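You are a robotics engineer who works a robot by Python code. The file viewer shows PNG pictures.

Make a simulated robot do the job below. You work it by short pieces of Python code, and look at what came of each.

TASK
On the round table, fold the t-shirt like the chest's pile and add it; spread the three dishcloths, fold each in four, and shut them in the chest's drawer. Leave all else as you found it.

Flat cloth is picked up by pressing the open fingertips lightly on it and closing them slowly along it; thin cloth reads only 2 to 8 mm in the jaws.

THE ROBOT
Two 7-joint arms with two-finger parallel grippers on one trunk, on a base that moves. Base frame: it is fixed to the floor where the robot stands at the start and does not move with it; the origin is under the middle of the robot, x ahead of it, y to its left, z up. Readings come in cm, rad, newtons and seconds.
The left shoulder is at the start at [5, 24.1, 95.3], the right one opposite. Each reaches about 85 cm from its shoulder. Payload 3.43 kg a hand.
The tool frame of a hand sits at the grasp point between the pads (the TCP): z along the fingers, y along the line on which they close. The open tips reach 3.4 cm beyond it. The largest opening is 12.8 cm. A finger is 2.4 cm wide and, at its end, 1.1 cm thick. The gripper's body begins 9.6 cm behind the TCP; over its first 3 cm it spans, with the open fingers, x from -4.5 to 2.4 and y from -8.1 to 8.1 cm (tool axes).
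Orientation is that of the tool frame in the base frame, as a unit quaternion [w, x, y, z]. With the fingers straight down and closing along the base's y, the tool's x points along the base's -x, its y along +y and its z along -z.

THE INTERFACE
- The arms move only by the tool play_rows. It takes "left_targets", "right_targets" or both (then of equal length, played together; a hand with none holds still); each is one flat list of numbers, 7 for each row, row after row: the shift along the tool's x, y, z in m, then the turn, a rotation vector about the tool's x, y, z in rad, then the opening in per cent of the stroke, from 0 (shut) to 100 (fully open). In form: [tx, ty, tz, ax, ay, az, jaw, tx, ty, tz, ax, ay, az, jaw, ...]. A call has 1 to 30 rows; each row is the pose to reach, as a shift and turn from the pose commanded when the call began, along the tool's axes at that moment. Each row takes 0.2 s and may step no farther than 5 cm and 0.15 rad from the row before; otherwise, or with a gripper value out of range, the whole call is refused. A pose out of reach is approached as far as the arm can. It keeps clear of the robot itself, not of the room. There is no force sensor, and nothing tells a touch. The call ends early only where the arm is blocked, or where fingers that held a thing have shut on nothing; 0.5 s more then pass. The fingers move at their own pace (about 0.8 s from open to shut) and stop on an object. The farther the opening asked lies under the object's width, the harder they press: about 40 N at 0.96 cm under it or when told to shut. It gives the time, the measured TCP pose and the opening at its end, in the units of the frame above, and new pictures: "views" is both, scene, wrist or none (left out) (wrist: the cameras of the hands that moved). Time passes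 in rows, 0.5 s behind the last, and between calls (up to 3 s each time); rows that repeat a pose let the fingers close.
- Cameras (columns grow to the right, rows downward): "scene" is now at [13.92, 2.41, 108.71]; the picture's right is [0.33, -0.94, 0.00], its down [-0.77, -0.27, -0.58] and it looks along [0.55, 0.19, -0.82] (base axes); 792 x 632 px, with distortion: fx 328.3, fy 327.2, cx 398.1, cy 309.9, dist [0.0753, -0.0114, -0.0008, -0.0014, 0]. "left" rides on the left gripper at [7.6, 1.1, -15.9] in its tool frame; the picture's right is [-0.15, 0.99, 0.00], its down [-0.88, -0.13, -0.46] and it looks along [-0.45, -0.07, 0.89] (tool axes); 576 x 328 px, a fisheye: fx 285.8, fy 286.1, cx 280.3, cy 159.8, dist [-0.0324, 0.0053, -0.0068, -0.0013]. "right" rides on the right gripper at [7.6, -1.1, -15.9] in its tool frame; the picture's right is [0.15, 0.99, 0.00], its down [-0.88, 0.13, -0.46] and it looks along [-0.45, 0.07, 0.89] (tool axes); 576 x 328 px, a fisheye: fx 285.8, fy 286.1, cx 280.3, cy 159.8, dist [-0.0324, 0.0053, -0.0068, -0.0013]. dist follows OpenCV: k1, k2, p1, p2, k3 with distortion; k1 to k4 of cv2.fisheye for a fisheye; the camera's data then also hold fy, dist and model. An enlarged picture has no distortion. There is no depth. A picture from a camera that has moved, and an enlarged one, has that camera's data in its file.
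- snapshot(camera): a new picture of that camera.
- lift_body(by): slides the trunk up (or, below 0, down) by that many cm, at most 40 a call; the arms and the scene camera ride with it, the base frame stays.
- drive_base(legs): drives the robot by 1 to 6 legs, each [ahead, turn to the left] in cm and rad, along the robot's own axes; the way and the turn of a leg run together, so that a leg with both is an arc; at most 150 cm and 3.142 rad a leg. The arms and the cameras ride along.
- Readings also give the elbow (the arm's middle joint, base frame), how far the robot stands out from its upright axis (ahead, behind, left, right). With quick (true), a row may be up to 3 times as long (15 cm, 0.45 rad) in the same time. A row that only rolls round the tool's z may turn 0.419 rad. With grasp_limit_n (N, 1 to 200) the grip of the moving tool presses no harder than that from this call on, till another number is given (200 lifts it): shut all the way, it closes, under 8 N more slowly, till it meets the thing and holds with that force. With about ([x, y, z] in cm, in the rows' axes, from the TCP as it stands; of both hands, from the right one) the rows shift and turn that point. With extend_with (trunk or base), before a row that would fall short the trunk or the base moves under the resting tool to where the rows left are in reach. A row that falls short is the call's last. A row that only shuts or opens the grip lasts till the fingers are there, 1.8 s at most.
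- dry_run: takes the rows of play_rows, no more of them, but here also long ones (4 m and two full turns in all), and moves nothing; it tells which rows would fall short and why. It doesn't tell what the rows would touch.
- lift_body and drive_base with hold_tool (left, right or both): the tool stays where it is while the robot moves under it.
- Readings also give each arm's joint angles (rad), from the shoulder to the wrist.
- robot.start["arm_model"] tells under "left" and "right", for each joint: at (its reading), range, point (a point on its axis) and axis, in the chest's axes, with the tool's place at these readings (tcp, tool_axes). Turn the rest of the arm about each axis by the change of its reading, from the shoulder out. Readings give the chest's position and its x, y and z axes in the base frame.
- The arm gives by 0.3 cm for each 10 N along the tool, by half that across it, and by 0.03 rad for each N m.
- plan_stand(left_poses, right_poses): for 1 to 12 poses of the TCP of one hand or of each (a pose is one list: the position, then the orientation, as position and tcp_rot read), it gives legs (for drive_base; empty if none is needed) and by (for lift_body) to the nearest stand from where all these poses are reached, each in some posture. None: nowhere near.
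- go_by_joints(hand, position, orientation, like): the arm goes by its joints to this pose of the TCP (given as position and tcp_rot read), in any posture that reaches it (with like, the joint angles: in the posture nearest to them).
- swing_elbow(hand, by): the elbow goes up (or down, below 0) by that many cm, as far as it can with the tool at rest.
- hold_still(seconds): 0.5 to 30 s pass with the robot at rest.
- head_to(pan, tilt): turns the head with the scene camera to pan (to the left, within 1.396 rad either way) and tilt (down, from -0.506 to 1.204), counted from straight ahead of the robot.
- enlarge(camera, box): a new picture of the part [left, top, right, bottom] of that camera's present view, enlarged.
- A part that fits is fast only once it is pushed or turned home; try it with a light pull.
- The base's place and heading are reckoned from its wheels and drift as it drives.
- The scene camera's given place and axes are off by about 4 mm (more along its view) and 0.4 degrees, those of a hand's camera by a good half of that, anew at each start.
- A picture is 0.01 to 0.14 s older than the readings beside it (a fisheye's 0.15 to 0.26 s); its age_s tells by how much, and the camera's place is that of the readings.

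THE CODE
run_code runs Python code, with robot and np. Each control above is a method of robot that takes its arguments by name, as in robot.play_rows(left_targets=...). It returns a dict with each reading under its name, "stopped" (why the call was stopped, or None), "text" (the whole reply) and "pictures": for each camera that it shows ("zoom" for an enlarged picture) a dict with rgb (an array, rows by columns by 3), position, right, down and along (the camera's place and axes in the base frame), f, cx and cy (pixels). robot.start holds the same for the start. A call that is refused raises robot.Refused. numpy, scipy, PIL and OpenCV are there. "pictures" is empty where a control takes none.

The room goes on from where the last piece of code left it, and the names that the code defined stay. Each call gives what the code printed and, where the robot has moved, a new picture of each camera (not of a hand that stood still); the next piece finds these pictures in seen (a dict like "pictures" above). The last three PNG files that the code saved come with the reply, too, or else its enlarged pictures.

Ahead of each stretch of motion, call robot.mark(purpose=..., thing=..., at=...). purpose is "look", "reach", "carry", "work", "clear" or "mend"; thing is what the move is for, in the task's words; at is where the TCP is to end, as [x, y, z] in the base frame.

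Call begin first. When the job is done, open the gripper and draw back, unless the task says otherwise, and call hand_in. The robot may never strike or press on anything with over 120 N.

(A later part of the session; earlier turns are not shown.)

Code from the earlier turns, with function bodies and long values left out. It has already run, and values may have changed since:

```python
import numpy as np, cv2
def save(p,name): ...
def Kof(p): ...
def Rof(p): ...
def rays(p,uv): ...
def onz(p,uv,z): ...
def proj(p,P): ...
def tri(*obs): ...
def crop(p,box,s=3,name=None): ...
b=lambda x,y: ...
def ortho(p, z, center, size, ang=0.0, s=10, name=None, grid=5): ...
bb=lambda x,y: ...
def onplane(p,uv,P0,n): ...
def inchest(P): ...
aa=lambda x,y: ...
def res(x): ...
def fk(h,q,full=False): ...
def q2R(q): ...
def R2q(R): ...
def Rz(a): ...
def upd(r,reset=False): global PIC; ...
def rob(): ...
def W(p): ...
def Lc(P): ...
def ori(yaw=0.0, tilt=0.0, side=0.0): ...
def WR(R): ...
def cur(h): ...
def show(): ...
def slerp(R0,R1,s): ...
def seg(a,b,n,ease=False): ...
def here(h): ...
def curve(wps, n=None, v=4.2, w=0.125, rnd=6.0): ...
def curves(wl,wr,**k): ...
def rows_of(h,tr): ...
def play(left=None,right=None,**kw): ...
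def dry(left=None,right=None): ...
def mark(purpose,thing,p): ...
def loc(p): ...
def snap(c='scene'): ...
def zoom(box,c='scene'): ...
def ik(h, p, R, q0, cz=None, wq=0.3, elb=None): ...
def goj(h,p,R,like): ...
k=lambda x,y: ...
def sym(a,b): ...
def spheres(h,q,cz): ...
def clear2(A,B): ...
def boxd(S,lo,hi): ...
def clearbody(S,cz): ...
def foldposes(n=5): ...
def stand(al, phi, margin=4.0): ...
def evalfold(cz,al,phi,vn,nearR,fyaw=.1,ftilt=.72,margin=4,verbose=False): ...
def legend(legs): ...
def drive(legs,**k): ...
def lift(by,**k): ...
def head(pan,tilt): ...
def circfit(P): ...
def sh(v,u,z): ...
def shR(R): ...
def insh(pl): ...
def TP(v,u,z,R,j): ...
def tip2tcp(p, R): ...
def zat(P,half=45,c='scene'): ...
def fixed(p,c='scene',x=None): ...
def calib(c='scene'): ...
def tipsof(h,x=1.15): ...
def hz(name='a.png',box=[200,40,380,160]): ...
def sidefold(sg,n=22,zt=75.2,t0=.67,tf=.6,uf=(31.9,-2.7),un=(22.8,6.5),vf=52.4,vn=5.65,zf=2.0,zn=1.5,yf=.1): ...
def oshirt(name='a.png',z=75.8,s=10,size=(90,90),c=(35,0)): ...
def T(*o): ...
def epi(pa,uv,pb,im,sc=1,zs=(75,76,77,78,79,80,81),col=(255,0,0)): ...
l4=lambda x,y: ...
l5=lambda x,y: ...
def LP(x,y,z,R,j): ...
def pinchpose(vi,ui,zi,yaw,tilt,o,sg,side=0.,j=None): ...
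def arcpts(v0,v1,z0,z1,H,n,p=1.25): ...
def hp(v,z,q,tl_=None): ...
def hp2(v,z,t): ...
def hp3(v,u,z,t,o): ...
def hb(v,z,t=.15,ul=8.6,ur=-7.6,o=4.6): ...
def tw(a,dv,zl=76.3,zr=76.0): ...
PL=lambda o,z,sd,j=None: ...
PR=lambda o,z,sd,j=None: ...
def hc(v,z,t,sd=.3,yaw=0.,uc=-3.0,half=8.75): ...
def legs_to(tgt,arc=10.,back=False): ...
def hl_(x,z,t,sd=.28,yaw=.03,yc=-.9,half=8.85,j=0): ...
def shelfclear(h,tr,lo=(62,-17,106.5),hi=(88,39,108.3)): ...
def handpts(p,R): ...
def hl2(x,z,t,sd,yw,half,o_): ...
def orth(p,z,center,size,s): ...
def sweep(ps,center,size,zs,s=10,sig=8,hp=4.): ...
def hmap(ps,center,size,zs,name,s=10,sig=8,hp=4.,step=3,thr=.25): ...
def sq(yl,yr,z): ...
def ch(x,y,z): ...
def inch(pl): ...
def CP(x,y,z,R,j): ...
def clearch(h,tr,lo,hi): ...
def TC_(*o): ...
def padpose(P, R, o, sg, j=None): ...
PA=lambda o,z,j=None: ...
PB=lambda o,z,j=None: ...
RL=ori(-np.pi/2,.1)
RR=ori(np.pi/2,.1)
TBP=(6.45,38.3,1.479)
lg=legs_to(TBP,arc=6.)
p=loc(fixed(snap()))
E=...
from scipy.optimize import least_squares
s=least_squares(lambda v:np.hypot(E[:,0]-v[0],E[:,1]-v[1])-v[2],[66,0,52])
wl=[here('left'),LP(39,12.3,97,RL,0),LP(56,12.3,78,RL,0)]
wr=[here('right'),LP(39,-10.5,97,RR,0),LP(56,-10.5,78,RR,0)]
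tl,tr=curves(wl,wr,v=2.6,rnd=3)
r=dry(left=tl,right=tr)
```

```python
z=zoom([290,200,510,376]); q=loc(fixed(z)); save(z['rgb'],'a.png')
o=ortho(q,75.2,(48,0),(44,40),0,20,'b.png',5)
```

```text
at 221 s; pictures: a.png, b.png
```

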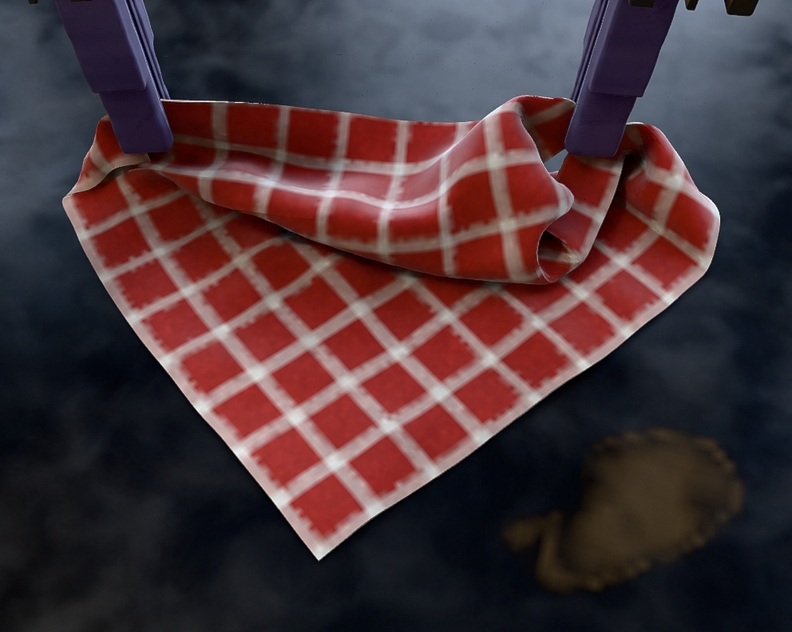

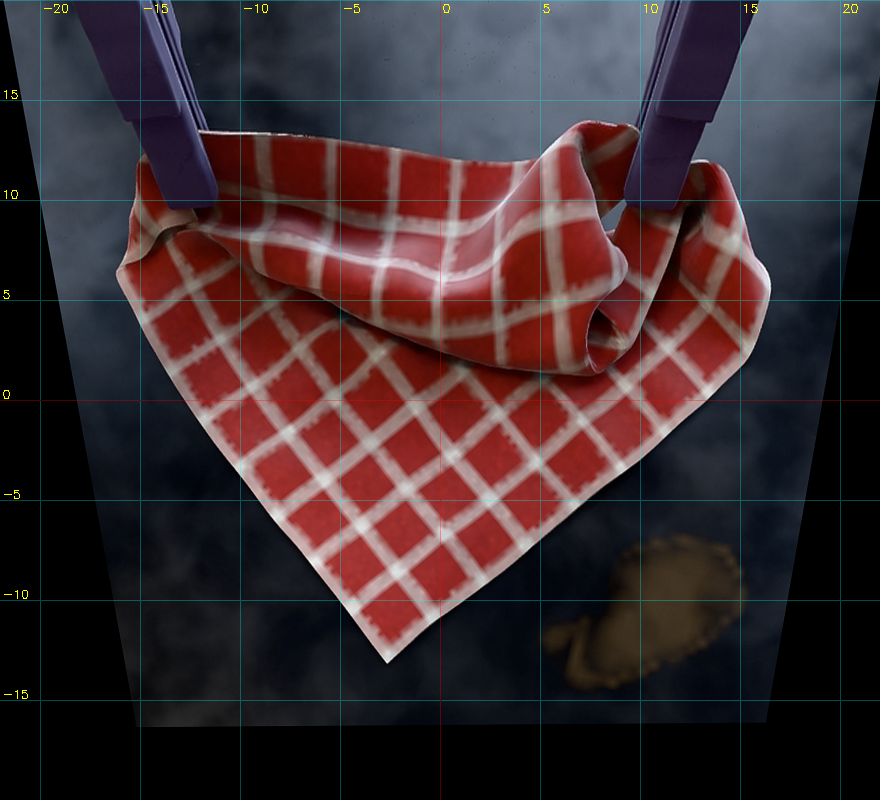

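```python
def pc(o): return o/12.8*100
def pinchrows(P,R,sg,o0,step=.55,hold=4):
    n=int(np.ceil((o0-1.3)/step)); os_=np.linspace(o0,1.3,n+1)[1:]
    return [padpose(P,R,o,sg) for o in os_]+[padpose(P,R,o,sg,0) for o in [.8,.3]+[.2]*(hold-2)]
RC=ori(.646,.1); PC_=np.array([38.0,1.7,74.95])
h0=here('right')
t=[(h0[0],h0[1],pc(2.5))]*2+curve([(h0[0],h0[1],pc(2.5)),(h0[0]+[0,-.5,7],h0[1],pc(3)),padpose(PC_+[2,-1,10],RC,3.8,-1),padpose(PC_+[0,0,4],RC,3.8,-1)],v=3.5,w=.13,rnd=3)
r=dry(right=t); print(len(t))
if 'every row' in r['text']:
    mark('mend','red dishcloth',t[-1][0]); play(right=t); show()
    z=zoom([290,200,510,376]); q=loc(fixed(z)); o=ortho(q,75.2,(48,0),(44,40),0,20,'b.png',5)
```

```text
every row is in reach
14
left loc [55.92 11.98 81.58] err [-0.08  0.1   0.08] rerr 0.003 open 0.23 q [1.555, 0.435, -1.62, 1.253, 1.646, -1.44, -0.757] elb [ 34.08  34.94 106.8 ]
right loc [37.03  3.51 82.44] err [-0.16  0.04 -0.01] rerr 0.001 open 3.8 q [1.662, 0.166, -1.703, 1.838, 1.539, -1.381, 1.03] elb [ 35.8  -27.69 109.9 ]
t 224.9 rob [ 6.25 37.97  1.47] chest z 107.34 out [62.0, 28.0, 42.0, 33.0]
at 225 s; pictures: scene, right, b.png
```

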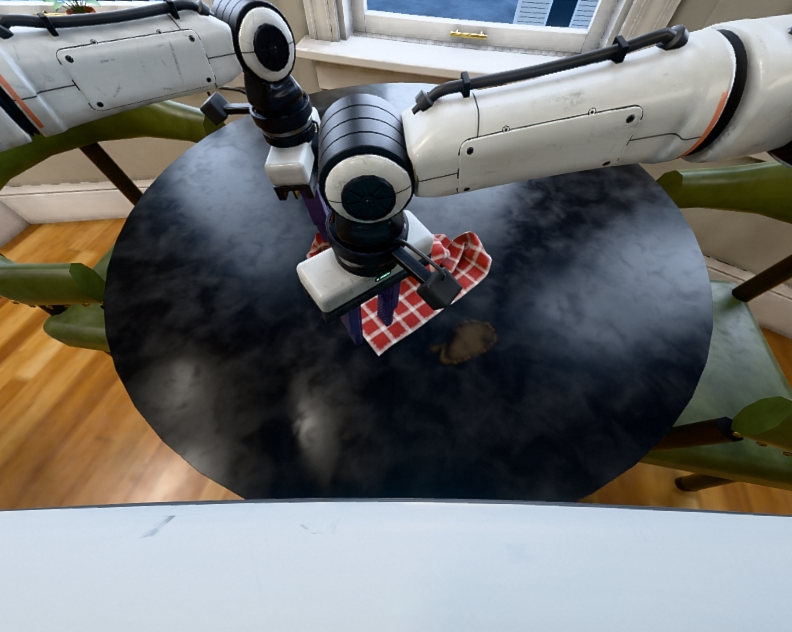

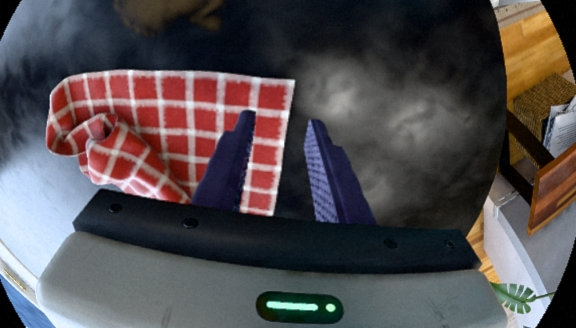

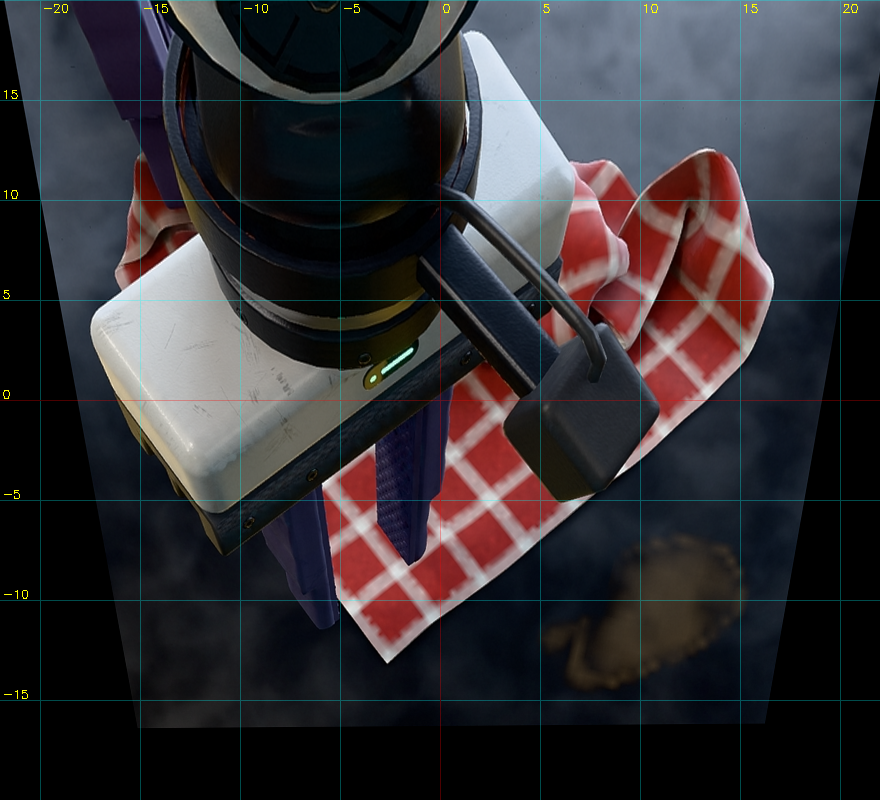

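```python
pr=loc(fixed(snap('right'),'right')); print(onz(pr,(295,80),75.1), onz(pr,(273,210),75.1))
PC_=np.array([37.9,1.9,74.95])
t=[padpose(PC_+[0,0,dz],RC,3.8,-1) for dz in(1.8,.5,0)]+pinchrows(PC_,RC,-1,3.8)
mark('reach','red dishcloth corner',t[-1][0]); play(right=t); show()
save(zoom([210,30,380,170],'right')['rgb'],'a.png')
```

```text
[34.66  2.64 75.1 ] [45.91 11.25 75.1 ]
left loc [55.91 11.99 81.59] err [-0.09  0.11  0.09] rerr 0.003 open 0.23 q [1.555, 0.435, -1.62, 1.253, 1.646, -1.44, -0.757] elb [ 34.08  34.94 106.8 ]
right loc [37.99  2.37 78.66] err [-0.19  0.14  0.21] rerr 0.007 open 0.12 q [1.593, 0.199, -1.759, 1.827, 1.457, -1.326, 0.998] elb [ 35.8  -28.69 107.6 ]
t 227.3 rob [ 6.25 37.97  1.47] chest z 107.34 out [62.0, 28.0, 42.0, 34.0]
at 227 s; pictures: scene, right, a.png
```

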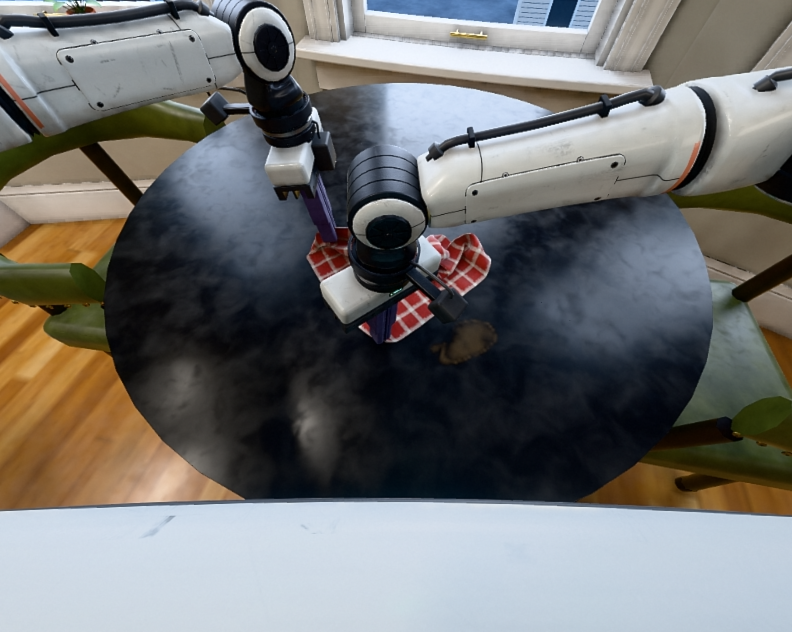

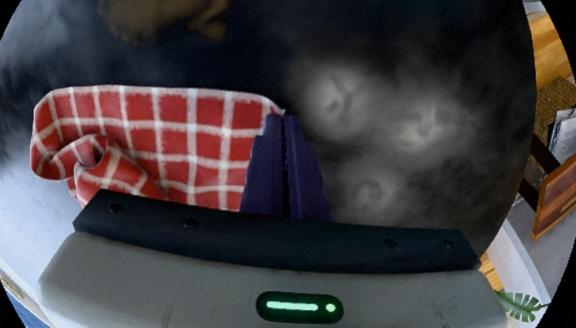

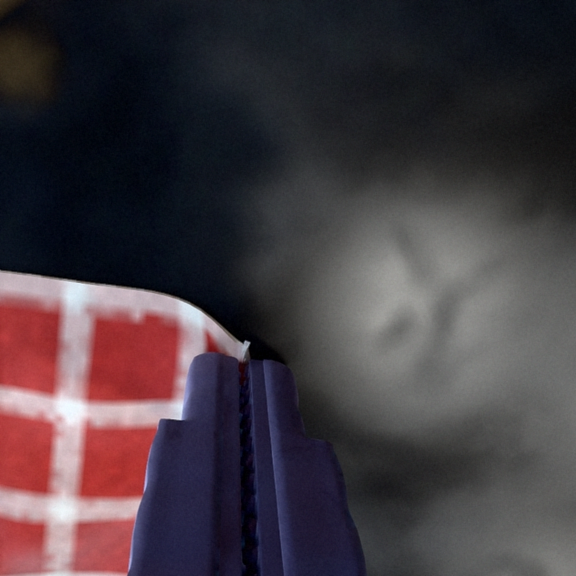

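```python
from scipy.spatial.transform import Rotation as Rot
def lean(R,fx=0.,fy=0.): # tips lean toward +x by fx, toward +y by fy (robot frame)
    return Rot.from_rotvec([fy,-fx,0]).as_matrix()@R
print(lean(ori(0,0),.3,.2)[:,2])
RLh=lean(ori(0,0),.35,-.1); RRh=lean(ori(np.pi/2,0),.35,.15)
wl=[here('left'),LP(55,17,88,lean(ori(-1.0,0),.1,-.1),0),LP(55,31,104.5,RLh,0)]
wr=[here('right'),LP(42,0,86,lean(ori(1.0,0),.15,.1),0),LP(55,5.8,104.5,RRh,0)]
tl,tr=curves(wl,wr,v=3,w=.12,rnd=3); print(len(tl))
tip=lambda P:P[0]+P[1][:,2]*3.4
print([round(float(np.linalg.norm(tip(a)-tip(b))),1) for a,b in zip(tl,tr)])
r=dry(left=tl,right=tr)
```

```text
[ 0.29  0.2  -0.94]
15
[19.9, 19.7, 19.6, 19.6, 19.8, 19.7, 19.8, 19.9, 20.2, 20.7, 21.2, 21.9, 22.7, 23.6, 24.1]
every row is in reach
at 227 s; pictures: scene
```

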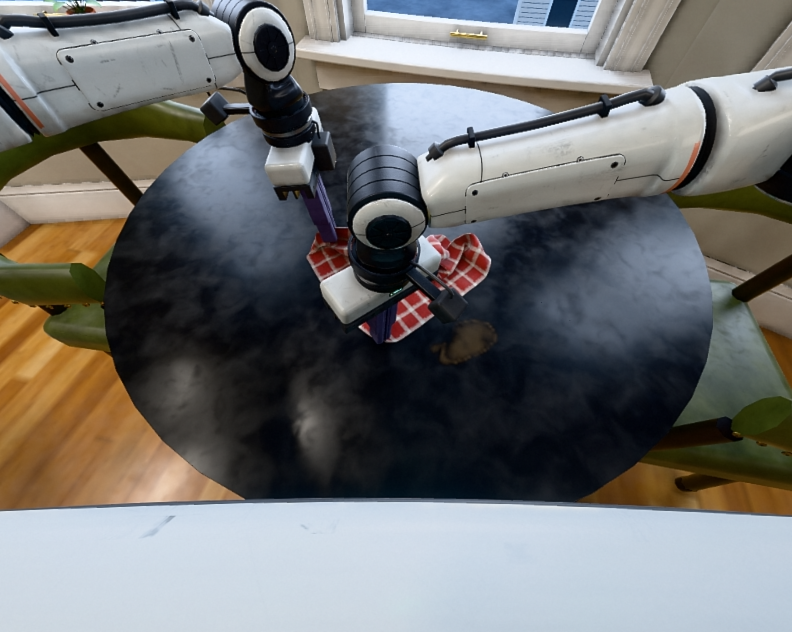

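```python
mark('work','red dishcloth',tl[-1][0]); play(left=tl,right=tr); show()
save(zat((55,18,92),130)['rgb'],'a.png')
```

```text
left loc [ 54.79  31.45 108.16] err [-0.13  0.1   0.09] rerr 0.004 open 0.23 q [1.993, 0.918, -1.452, 1.445, 1.677, -1.696, 0.565] elb [ 23.64  47.09 116.  ]
right loc [ 53.69   6.46 107.84] err [-0.12  0.05  0.02] rerr 0.004 open 0.12 q [2.004, 0.003, -1.454, 1.112, 1.656, -1.58, -0.426] elb [ 33.11 -22.72 120.7 ]
t 230.9 rob [ 6.26 37.97  1.47] chest z 107.46 out [57.0, 28.0, 54.0, 29.0]
at 231 s; pictures: scene, right, left, a.png
```

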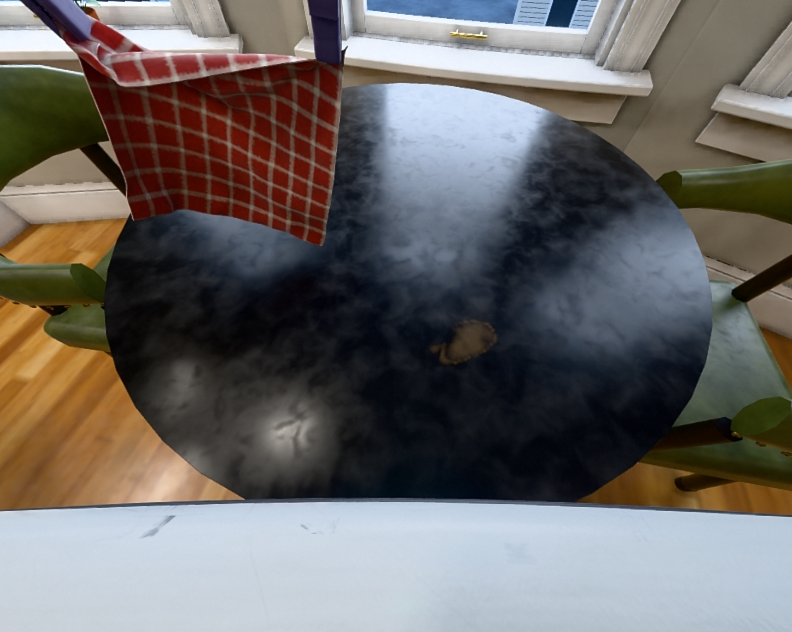

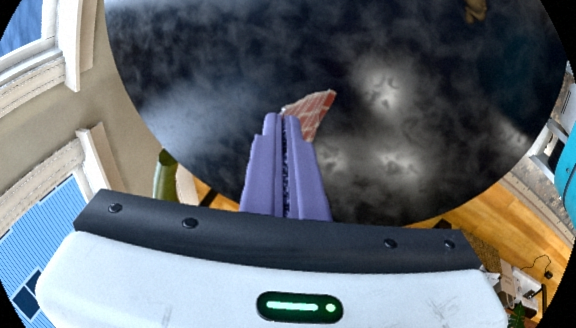

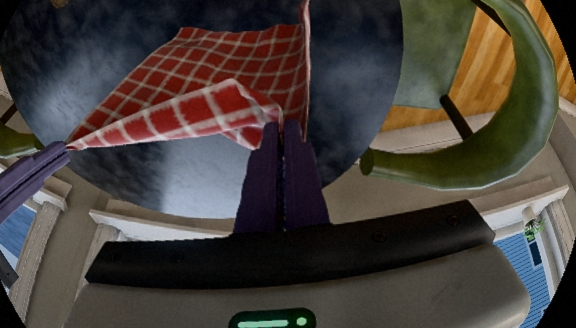

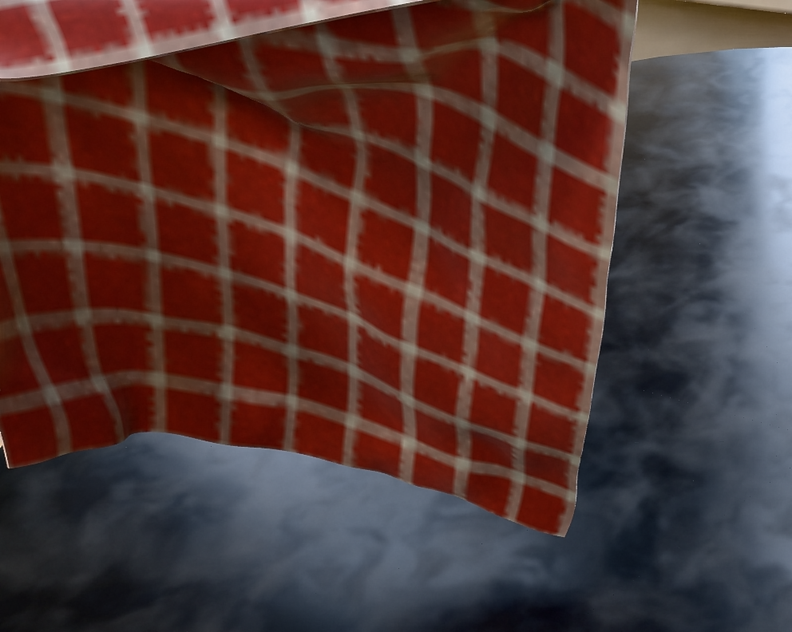

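```python
za=zoom([40,0,200,128]); save(za['rgb'],'a.png'); zb=zoom([190,40,340,190],'left'); save(zb['rgb'],'b.png')
```

```text
at 233 s; pictures: a.png, b.png
```

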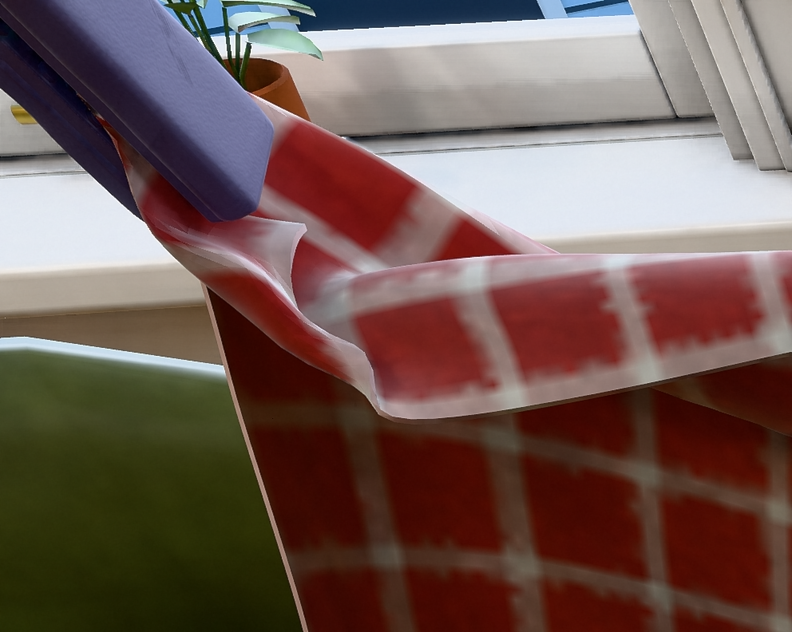

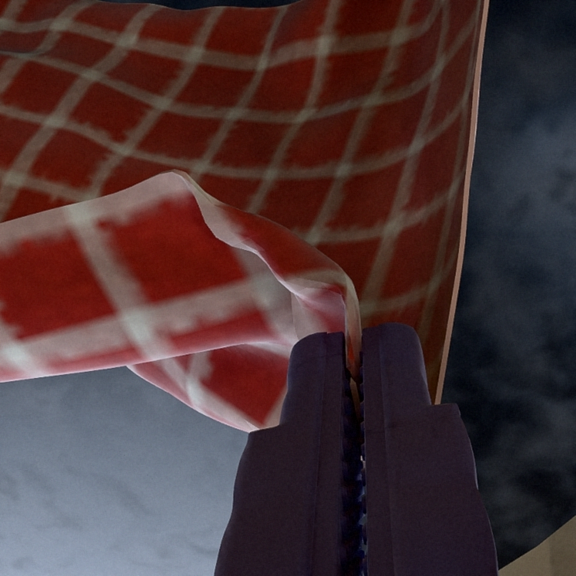

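```python
L=lambda fx,fy:lean(ori(0,0),fx,fy); Rr=lambda fx,fy:lean(ori(np.pi/2,0),fx,fy)
wl=[here('left'),LP(64,31.0,105,L(.55,-.1),0),LP(36.5,31,77.8,L(0,-.25),0),LP(35.2,31,75.8,L(0,-.25),0)]
wr=[here('right'),LP(64,5.6,105.3,Rr(.55,.15),0),LP(35.8,5.4,77.6,Rr(.3,.1),0),LP(34.3,5.4,75.6,Rr(.3,.1),0)]
tl,tr=curves(wl,wr,v=2.8,w=.1,rnd=2.5); print(len(tl))
print([round(float(np.linalg.norm(tip(a)-tip(b))),1) for a,b in zip(tl,tr)])
r=dry(left=tl,right=tr)
if 'every row' in r['text']:
    mark('work','red dishcloth',tl[-1][0]); play(left=tl,right=tr); show()
    z=zat((46,19,75),150); save(z['rgb'],'a.png')
```

```text
19
[24.2, 24.3, 24.3, 24.4, 24.4, 24.5, 24.5, 24.5, 24.6, 24.6, 24.6, 24.7, 24.7, 24.7, 24.8, 24.8, 24.8, 24.9, 24.9]
every row is in reach
left loc [35.07 31.88 79.16] err [-0.13  0.03  0.07] rerr 0.007 open 0.23 q [1.487, 1.466, -1.67, 2.115, 1.674, -1.267, 0.618] elb [ 10.37  54.33 106.7 ]
right loc [33.11  5.88 78.97] err [-0.17  0.07  0.03] rerr 0.005 open 0.12 q [1.658, 0.033, -1.836, 2.03, 1.206, -1.344, 0.503] elb [ 36.01 -23.64 109.5 ]
t 237.7 rob [ 6.26 37.97  1.47] chest z 107.36 out [42.0, 28.0, 61.0, 30.0]
at 238 s; pictures: scene, right, left, a.png
```

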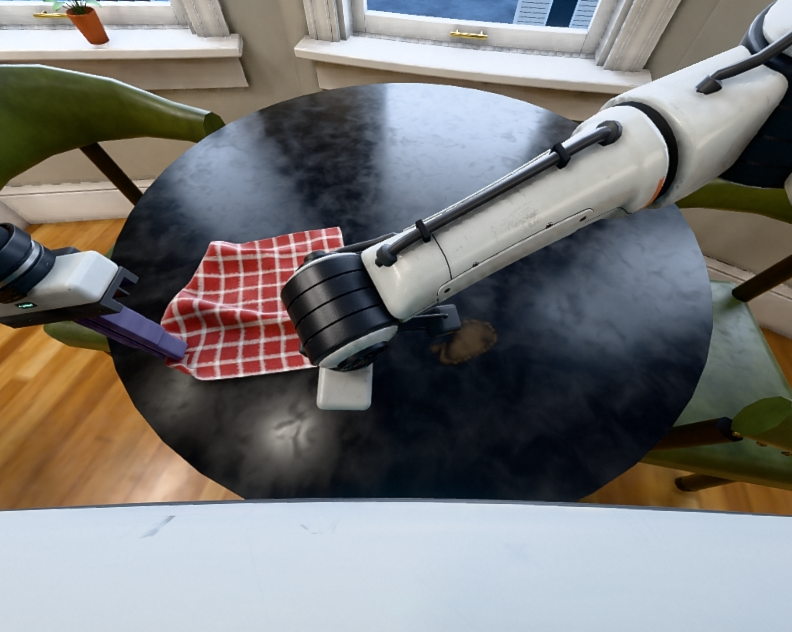

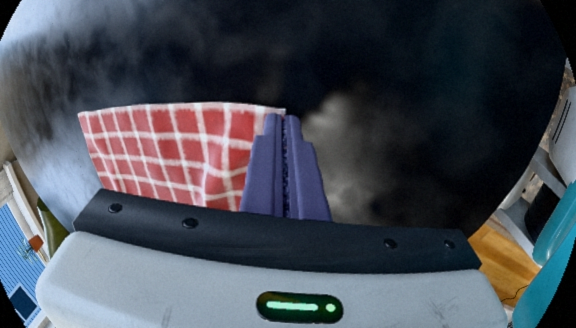

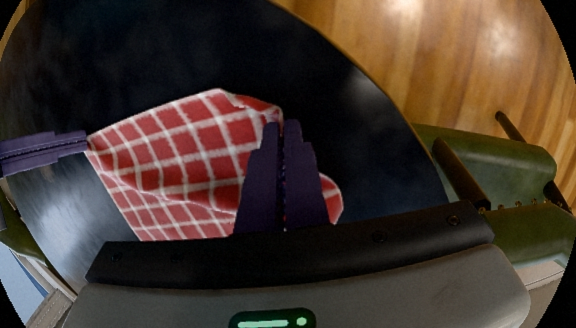

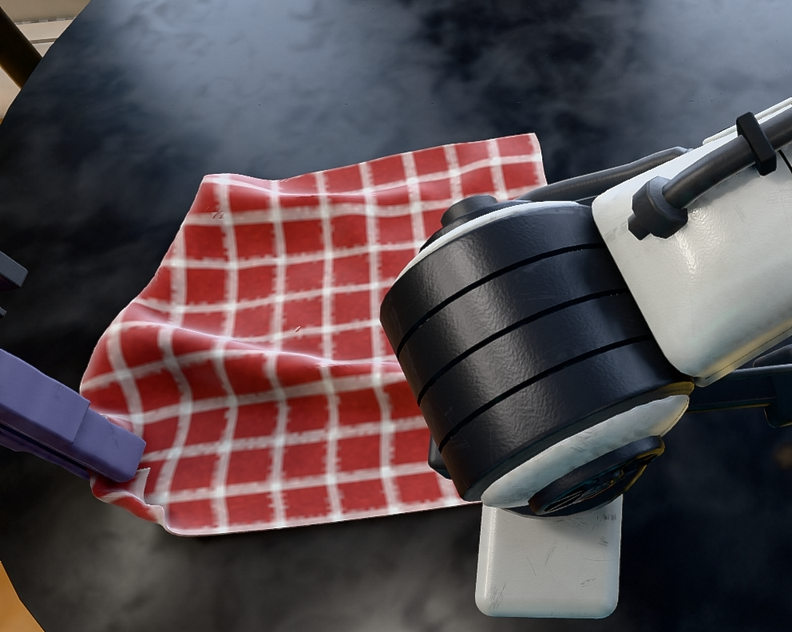

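```python
q=loc(fixed(z)); o=ortho(q,75.2,(46,20),(44,40),0,20,'a.png',5)
save(zoom([150,215,290,327])['rgb'],'b.png')
hz('c.png',[60,40,380,250])
```

```text
at 238 s; pictures: a.png, b.png, c.png
```

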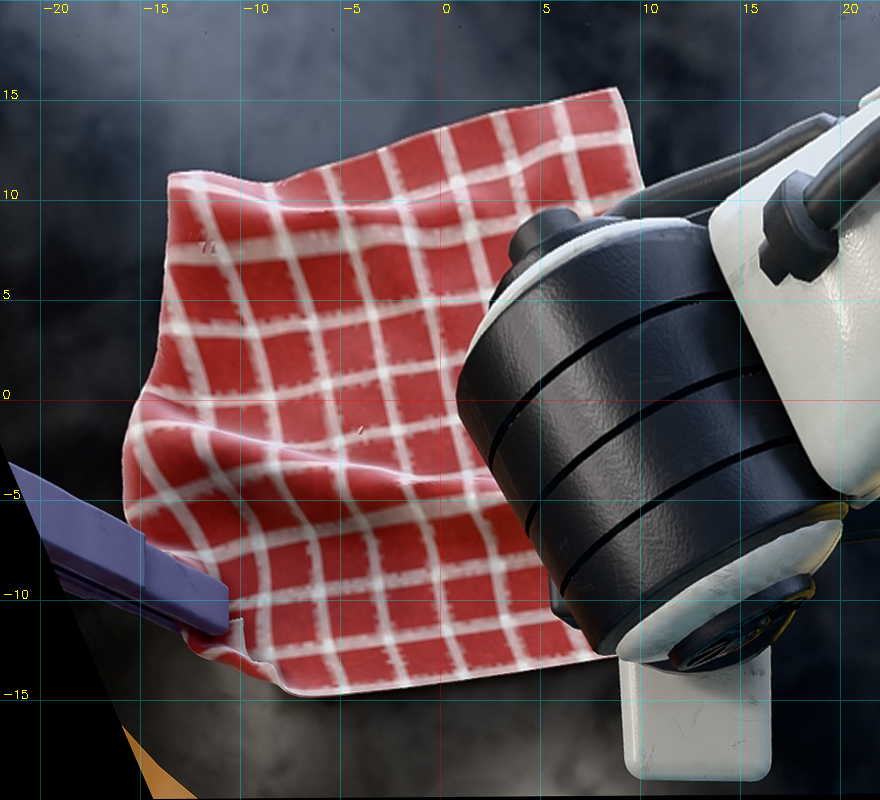

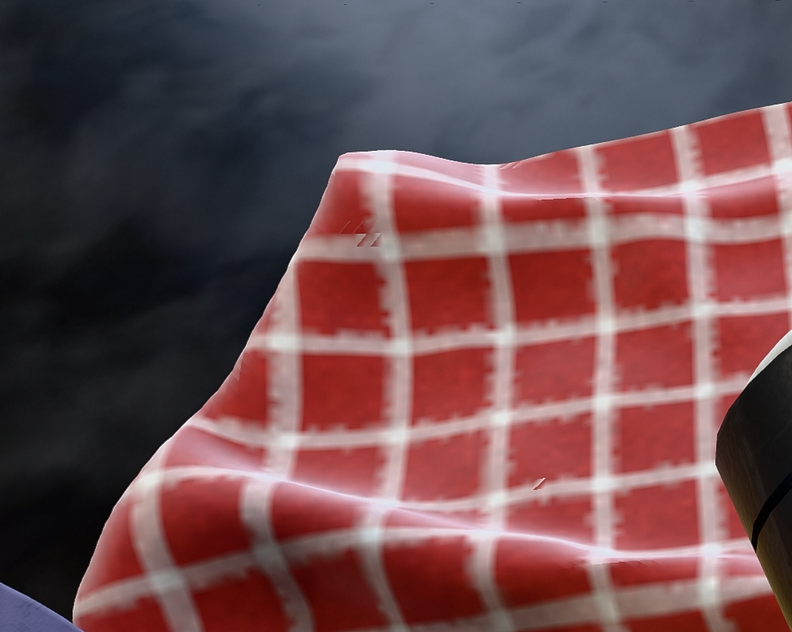

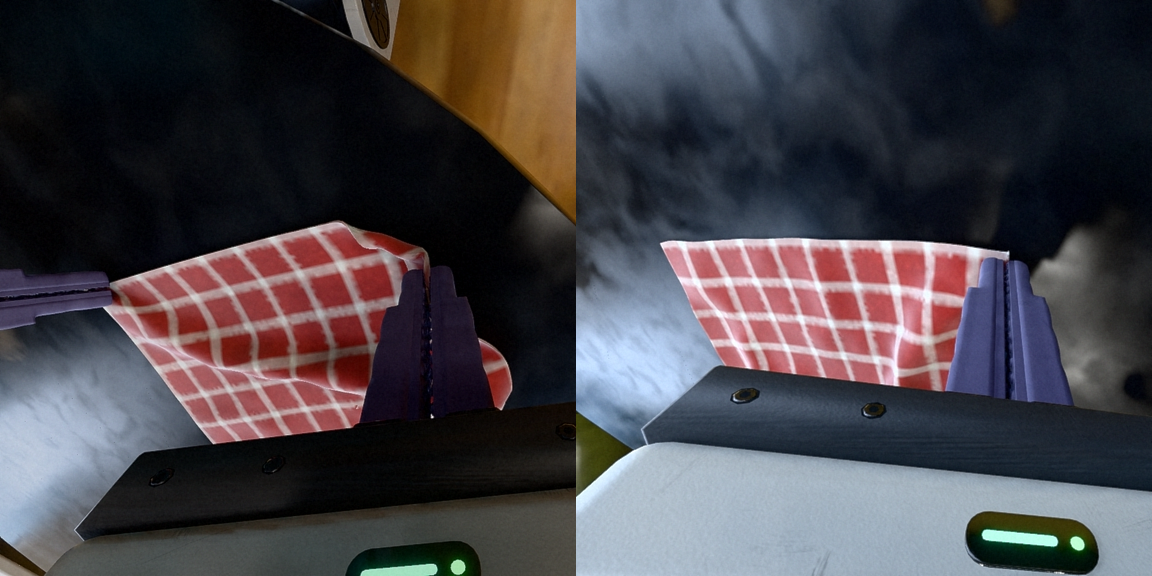

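```python
h0=here('left'); RA=ori(-np.pi/2+.1,.1)
t=[(h0[0],h0[1],pc(3.5))]*2+curve([(h0[0],h0[1],pc(3.5)),(h0[0]+[0,1,5],L(0,-.15),pc(3.8)),padpose((34.5,30.5,80.5),RA,3.8,1)],v=3,w=.135,rnd=3)
r=dry(left=t); print(len(t))
if 'every row' in r['text']:
    mark('mend','red dishcloth',t[-1][0]); play(left=t); show()
    z=zat((46,22,75),150); q=loc(fixed(z)); o=ortho(q,75.2,(46,20),(44,40),0,20,'a.png',5)
    pl=loc(fixed(snap('left'),'left')); o=ortho(pl,75.2,(36,30),(24,24),0,30,'b.png',2)
```

```text
every row is in reach
16
left loc [32.58 29.94 84.05] err [-0.07  0.05  0.05] rerr 0.002 open 3.84 q [1.506, 1.426, -1.51, 2.302, 1.618, -1.491, -0.595] elb [ 11.6   54.14 107.4 ]
right loc [33.15  5.86 78.99] err [-0.14  0.06  0.05] rerr 0.005 open 0.12 q [1.651, 0.031, -1.843, 2.026, 1.199, -1.339, 0.503] elb [ 36.   -23.55 109.7 ]
t 242.0 rob [ 6.25 37.97  1.47] chest z 107.72 out [42.0, 28.0, 61.0, 30.0]
at 242 s; pictures: scene, left, a.png, b.png
```

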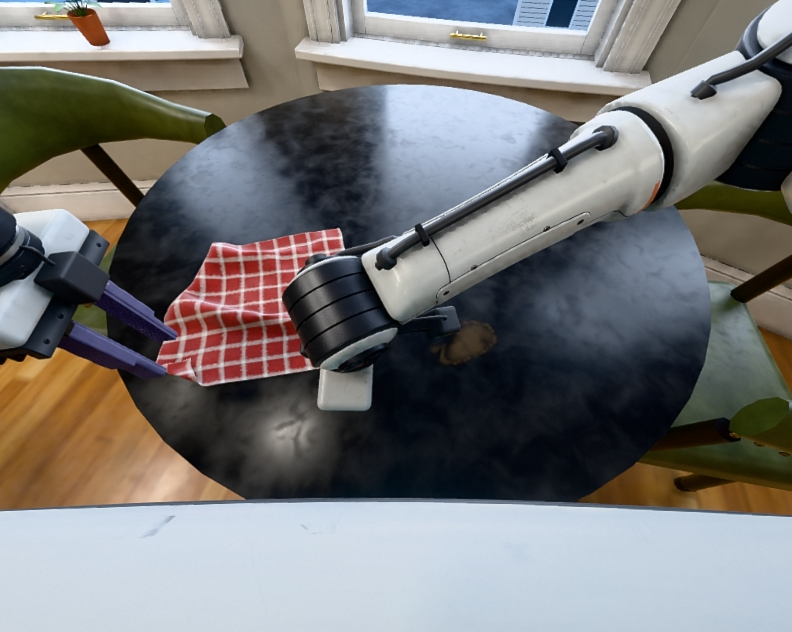

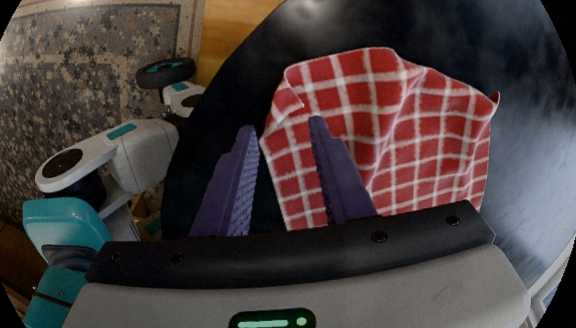

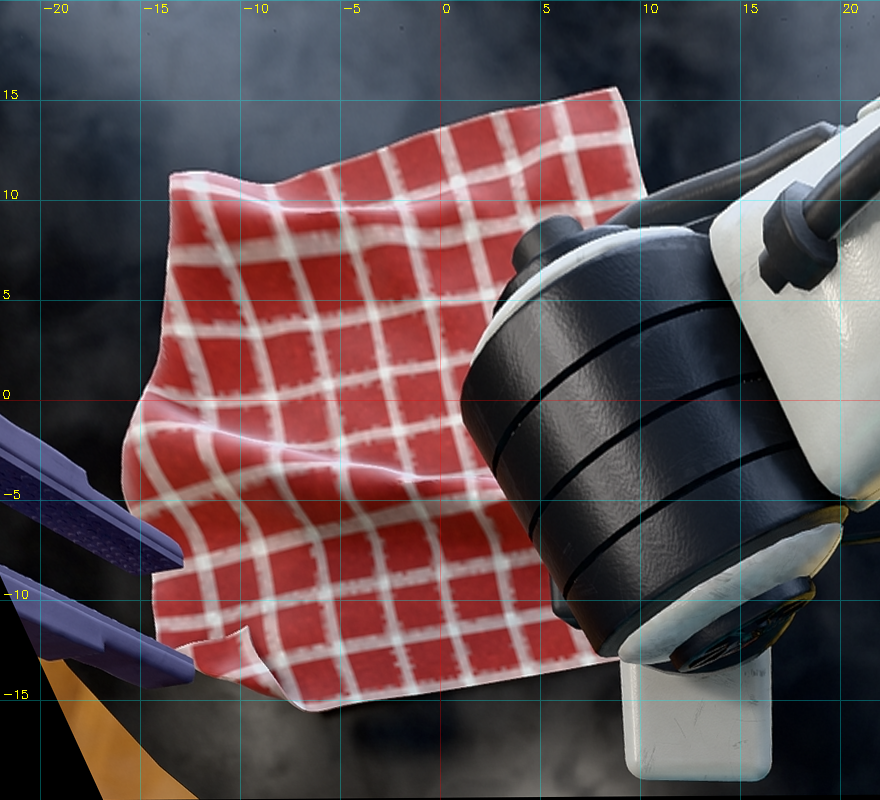

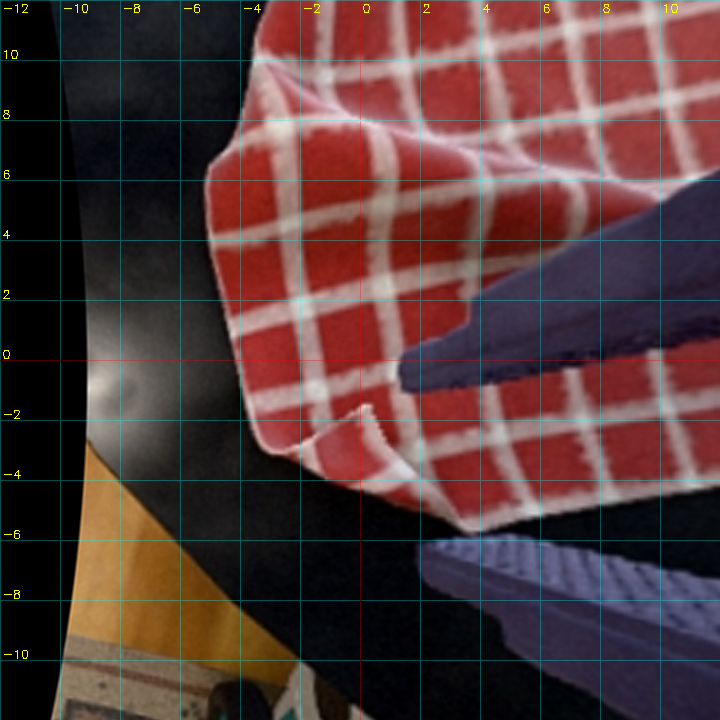

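```python
RB=lean(ori(-np.pi/2,.05),-.02,0); P=np.array([36.2,30.0,74.98])
t=curve([here('left'),padpose(P+[0,0,2],RB,1.4,1)],4,rnd=1)+[padpose(P+[0,0,.6],RB,1.4,1),padpose(P,RB,1.4,1)]+[padpose(P,RB,o,1) for o in np.arange(2.1,8.2,.75)]+[padpose(P,RB,8.1,1)]
r=dry(left=t); print(len(t))
if 'every row' in r['text']:
    mark('mend','red dishcloth corner',t[-1][0]); play(left=t); show()
    z=zat((36,28,75),80); q=loc(fixed(z)); o=ortho(q,75.2,(36,30),(24,24),0,30,'a.png',2)
    pl=loc(fixed(zoom([160,20,400,220],'left'),'left')); o=ortho(pl,75.2,(36,30),(24,24),0,30,'b.png',2)
```

```text
every row is in reach
16
left loc [32.13 29.83 78.64] err [-0.09  0.04  0.13] rerr 0.007 open 8.05 q [1.377, 1.37, -1.578, 2.292, 1.45, -1.419, -0.642] elb [ 13.15  53.69 106.1 ]
right loc [33.14  5.86 78.99] err [-0.15  0.06  0.05] rerr 0.005 open 0.12 q [1.651, 0.031, -1.843, 2.026, 1.199, -1.339, 0.503] elb [ 36.   -23.55 109.7 ]
t 245.4 rob [ 6.25 37.97  1.47] chest z 107.72 out [42.0, 28.0, 60.0, 30.0]
at 245 s; pictures: scene, left, a.png, b.png
```

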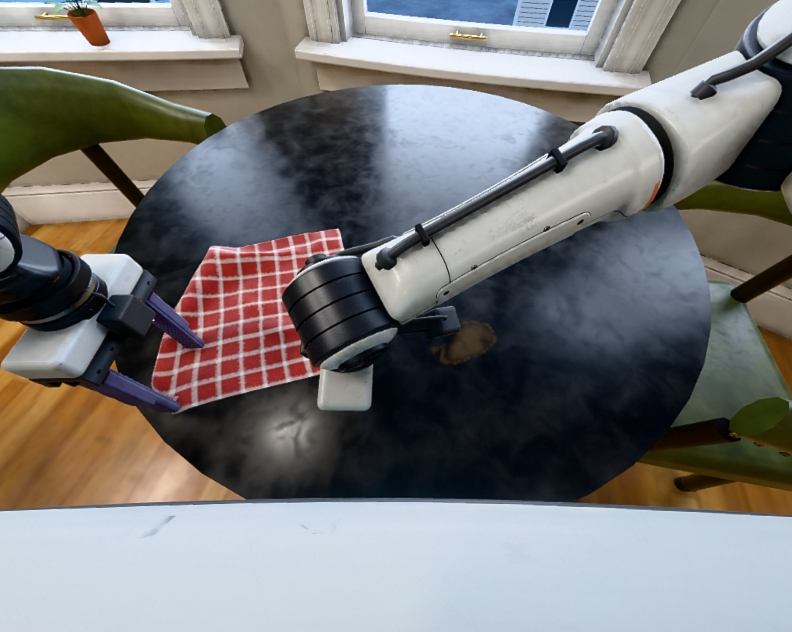

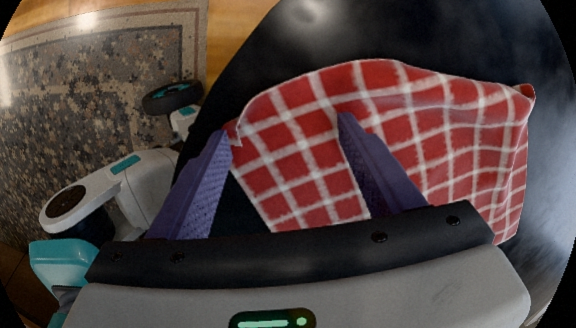

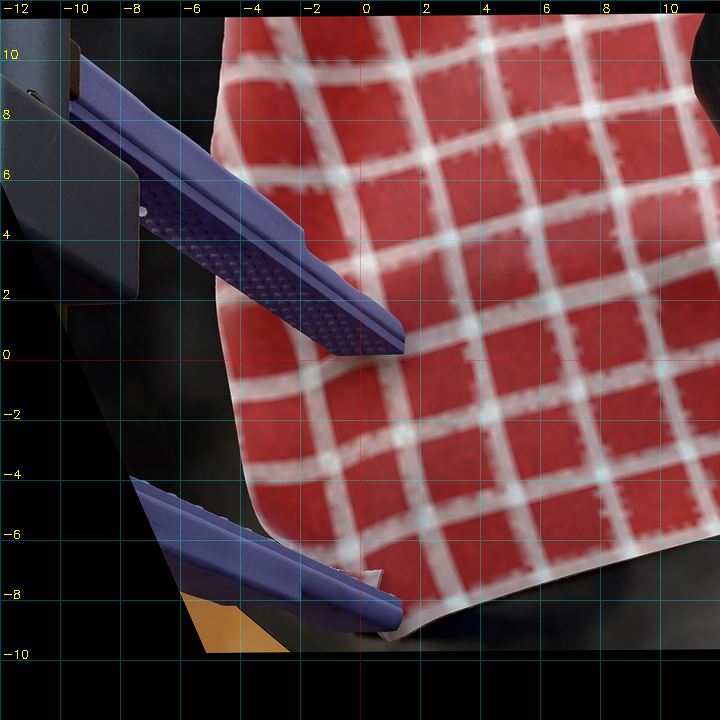

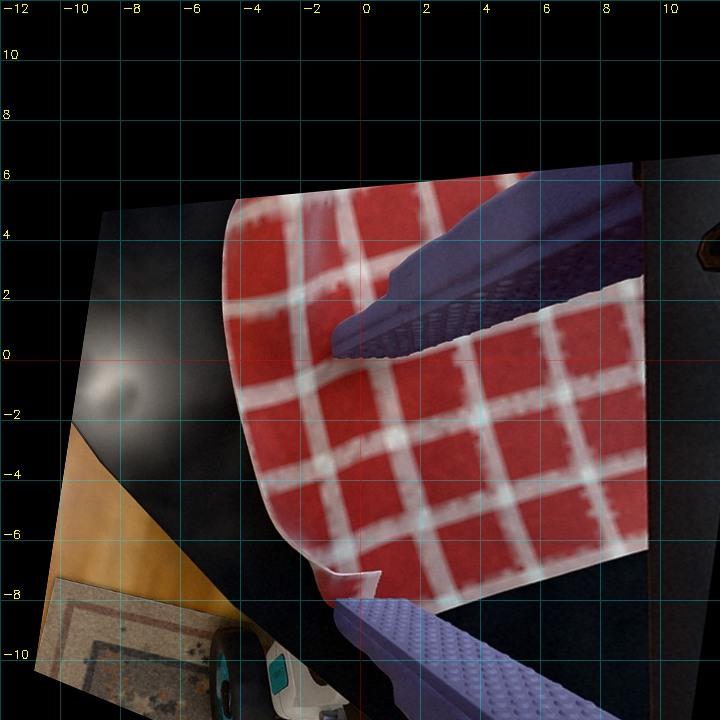

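```python
RB=lean(ori(-np.pi/2,.05),-.055,0); P=np.array([36.2,30.0,74.9])
t=[padpose(P,RB,8.1,1)]+[padpose(P,lean(ori(-np.pi/2,.05),-.45/o,0),o,1) for o in (8.7,9.4,10.1,10.8,11.3,11.3)]
mark('mend','red dishcloth corner',t[-1][0]); play(left=t); show()
z=zat((34,28,75),80); q=loc(fixed(z)); o=ortho(q,75.2,(32,30),(24,24),0,30,'a.png',2)
pl=loc(fixed(zoom([140,20,400,220],'left'),'left')); o=ortho(pl,75.2,(32,30),(24,24),0,30,'b.png',2)
```

```text
left loc [30.58 29.78 78.78] err [-0.11 -0.01  0.2 ] rerr 0.006 open 11.29 q [1.37, 1.396, -1.573, 2.33, 1.463, -1.431, -0.632] elb [ 12.32  53.91 106.3 ]
right loc [33.14  5.86 78.99] err [-0.15  0.06  0.05] rerr 0.005 open 0.12 q [1.651, 0.031, -1.843, 2.026, 1.199, -1.339, 0.503] elb [ 36.   -23.55 109.7 ]
t 247.1 rob [ 6.25 37.97  1.47] chest z 107.72 out [42.0, 28.0, 60.0, 30.0]
at 247 s; pictures: scene, left, a.png, b.png
```

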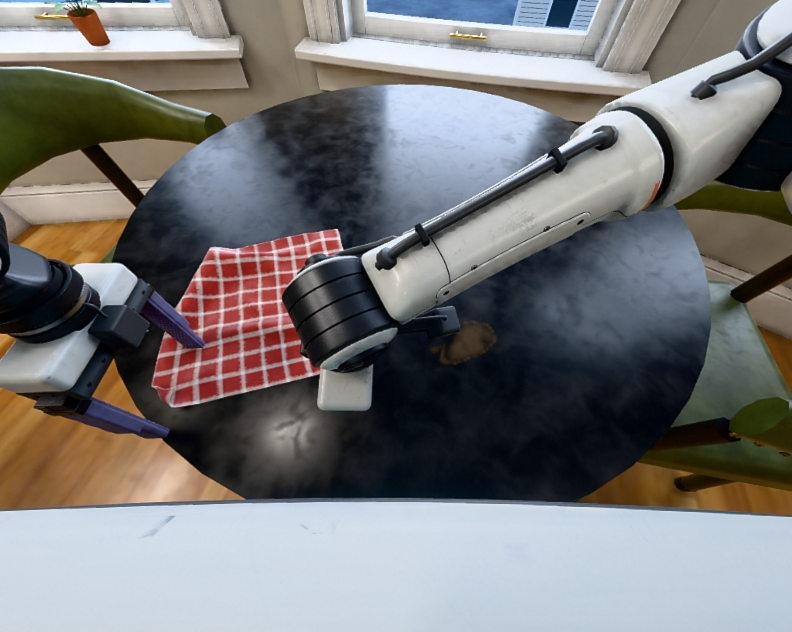

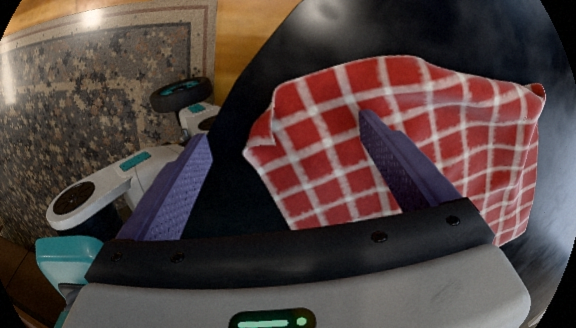

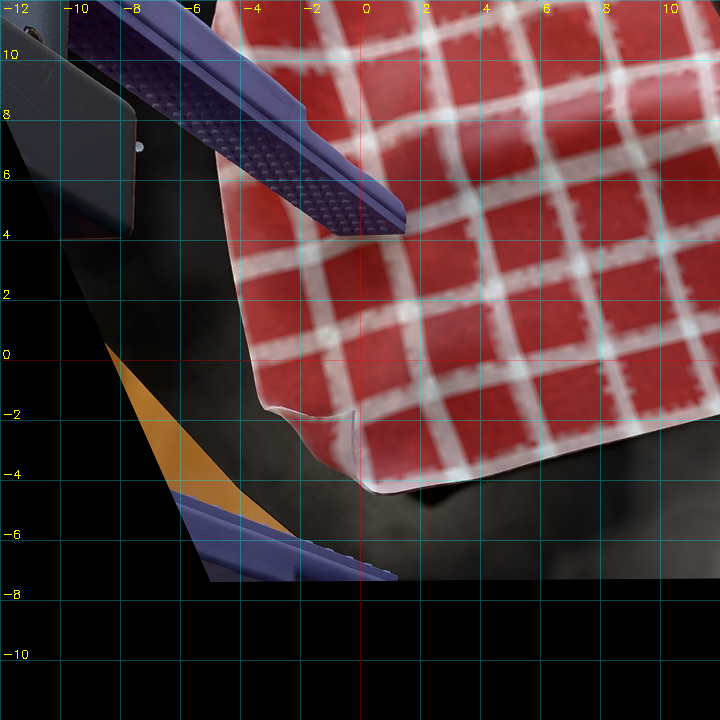

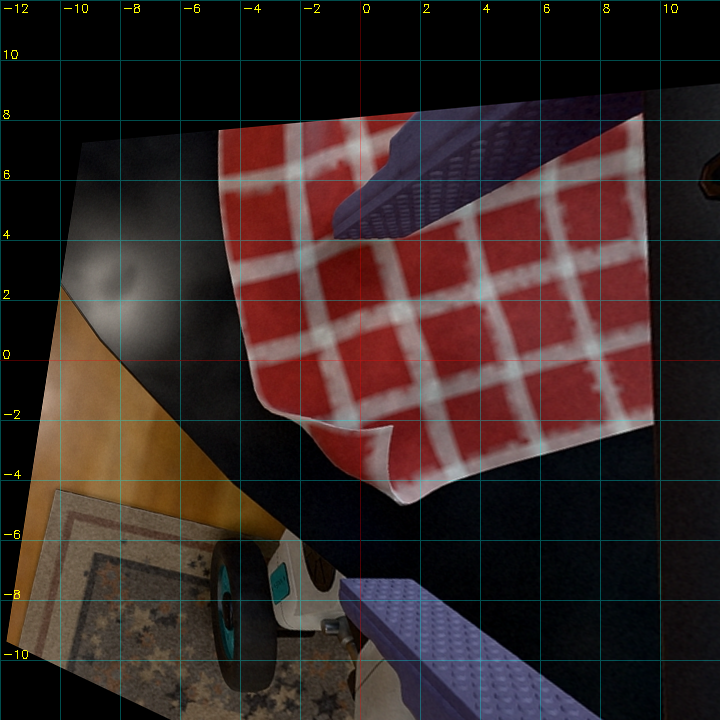

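```python
RA=ori(-np.pi/2+.22,.08); P=np.array([30.1,30.3,74.95])
t=[padpose((36.2,30,76.2),RB,11.0,1)]
t+=curve([t[0],padpose(P+[0,0,2],RA,3.9,1)],4,rnd=1)+[padpose(P+[0,0,dz],RA,3.9,1) for dz in(.6,0)]+pinchrows(P,RA,1,3.9)
mark('reach','red dishcloth corner',t[-1][0]); play(left=t); show()
save(zoom([210,30,380,170],'left')['rgb'],'a.png')
```

```text
left loc [29.95 29.94 78.62] err [-0.13 -0.01  0.19] rerr 0.002 open 0.23 q [1.332, 1.466, -1.555, 2.381, 1.426, -1.365, -0.428] elb [ 10.28  54.31 106.5 ]
right loc [33.12  5.87 78.99] err [-0.16  0.07  0.05] rerr 0.003 open 0.12 q [1.651, 0.031, -1.843, 2.026, 1.199, -1.339, 0.503] elb [ 36.   -23.55 109.7 ]
t 250.5 rob [ 6.25 37.97  1.47] chest z 107.72 out [42.0, 28.0, 61.0, 30.0]
at 251 s; pictures: scene, left, a.png
```

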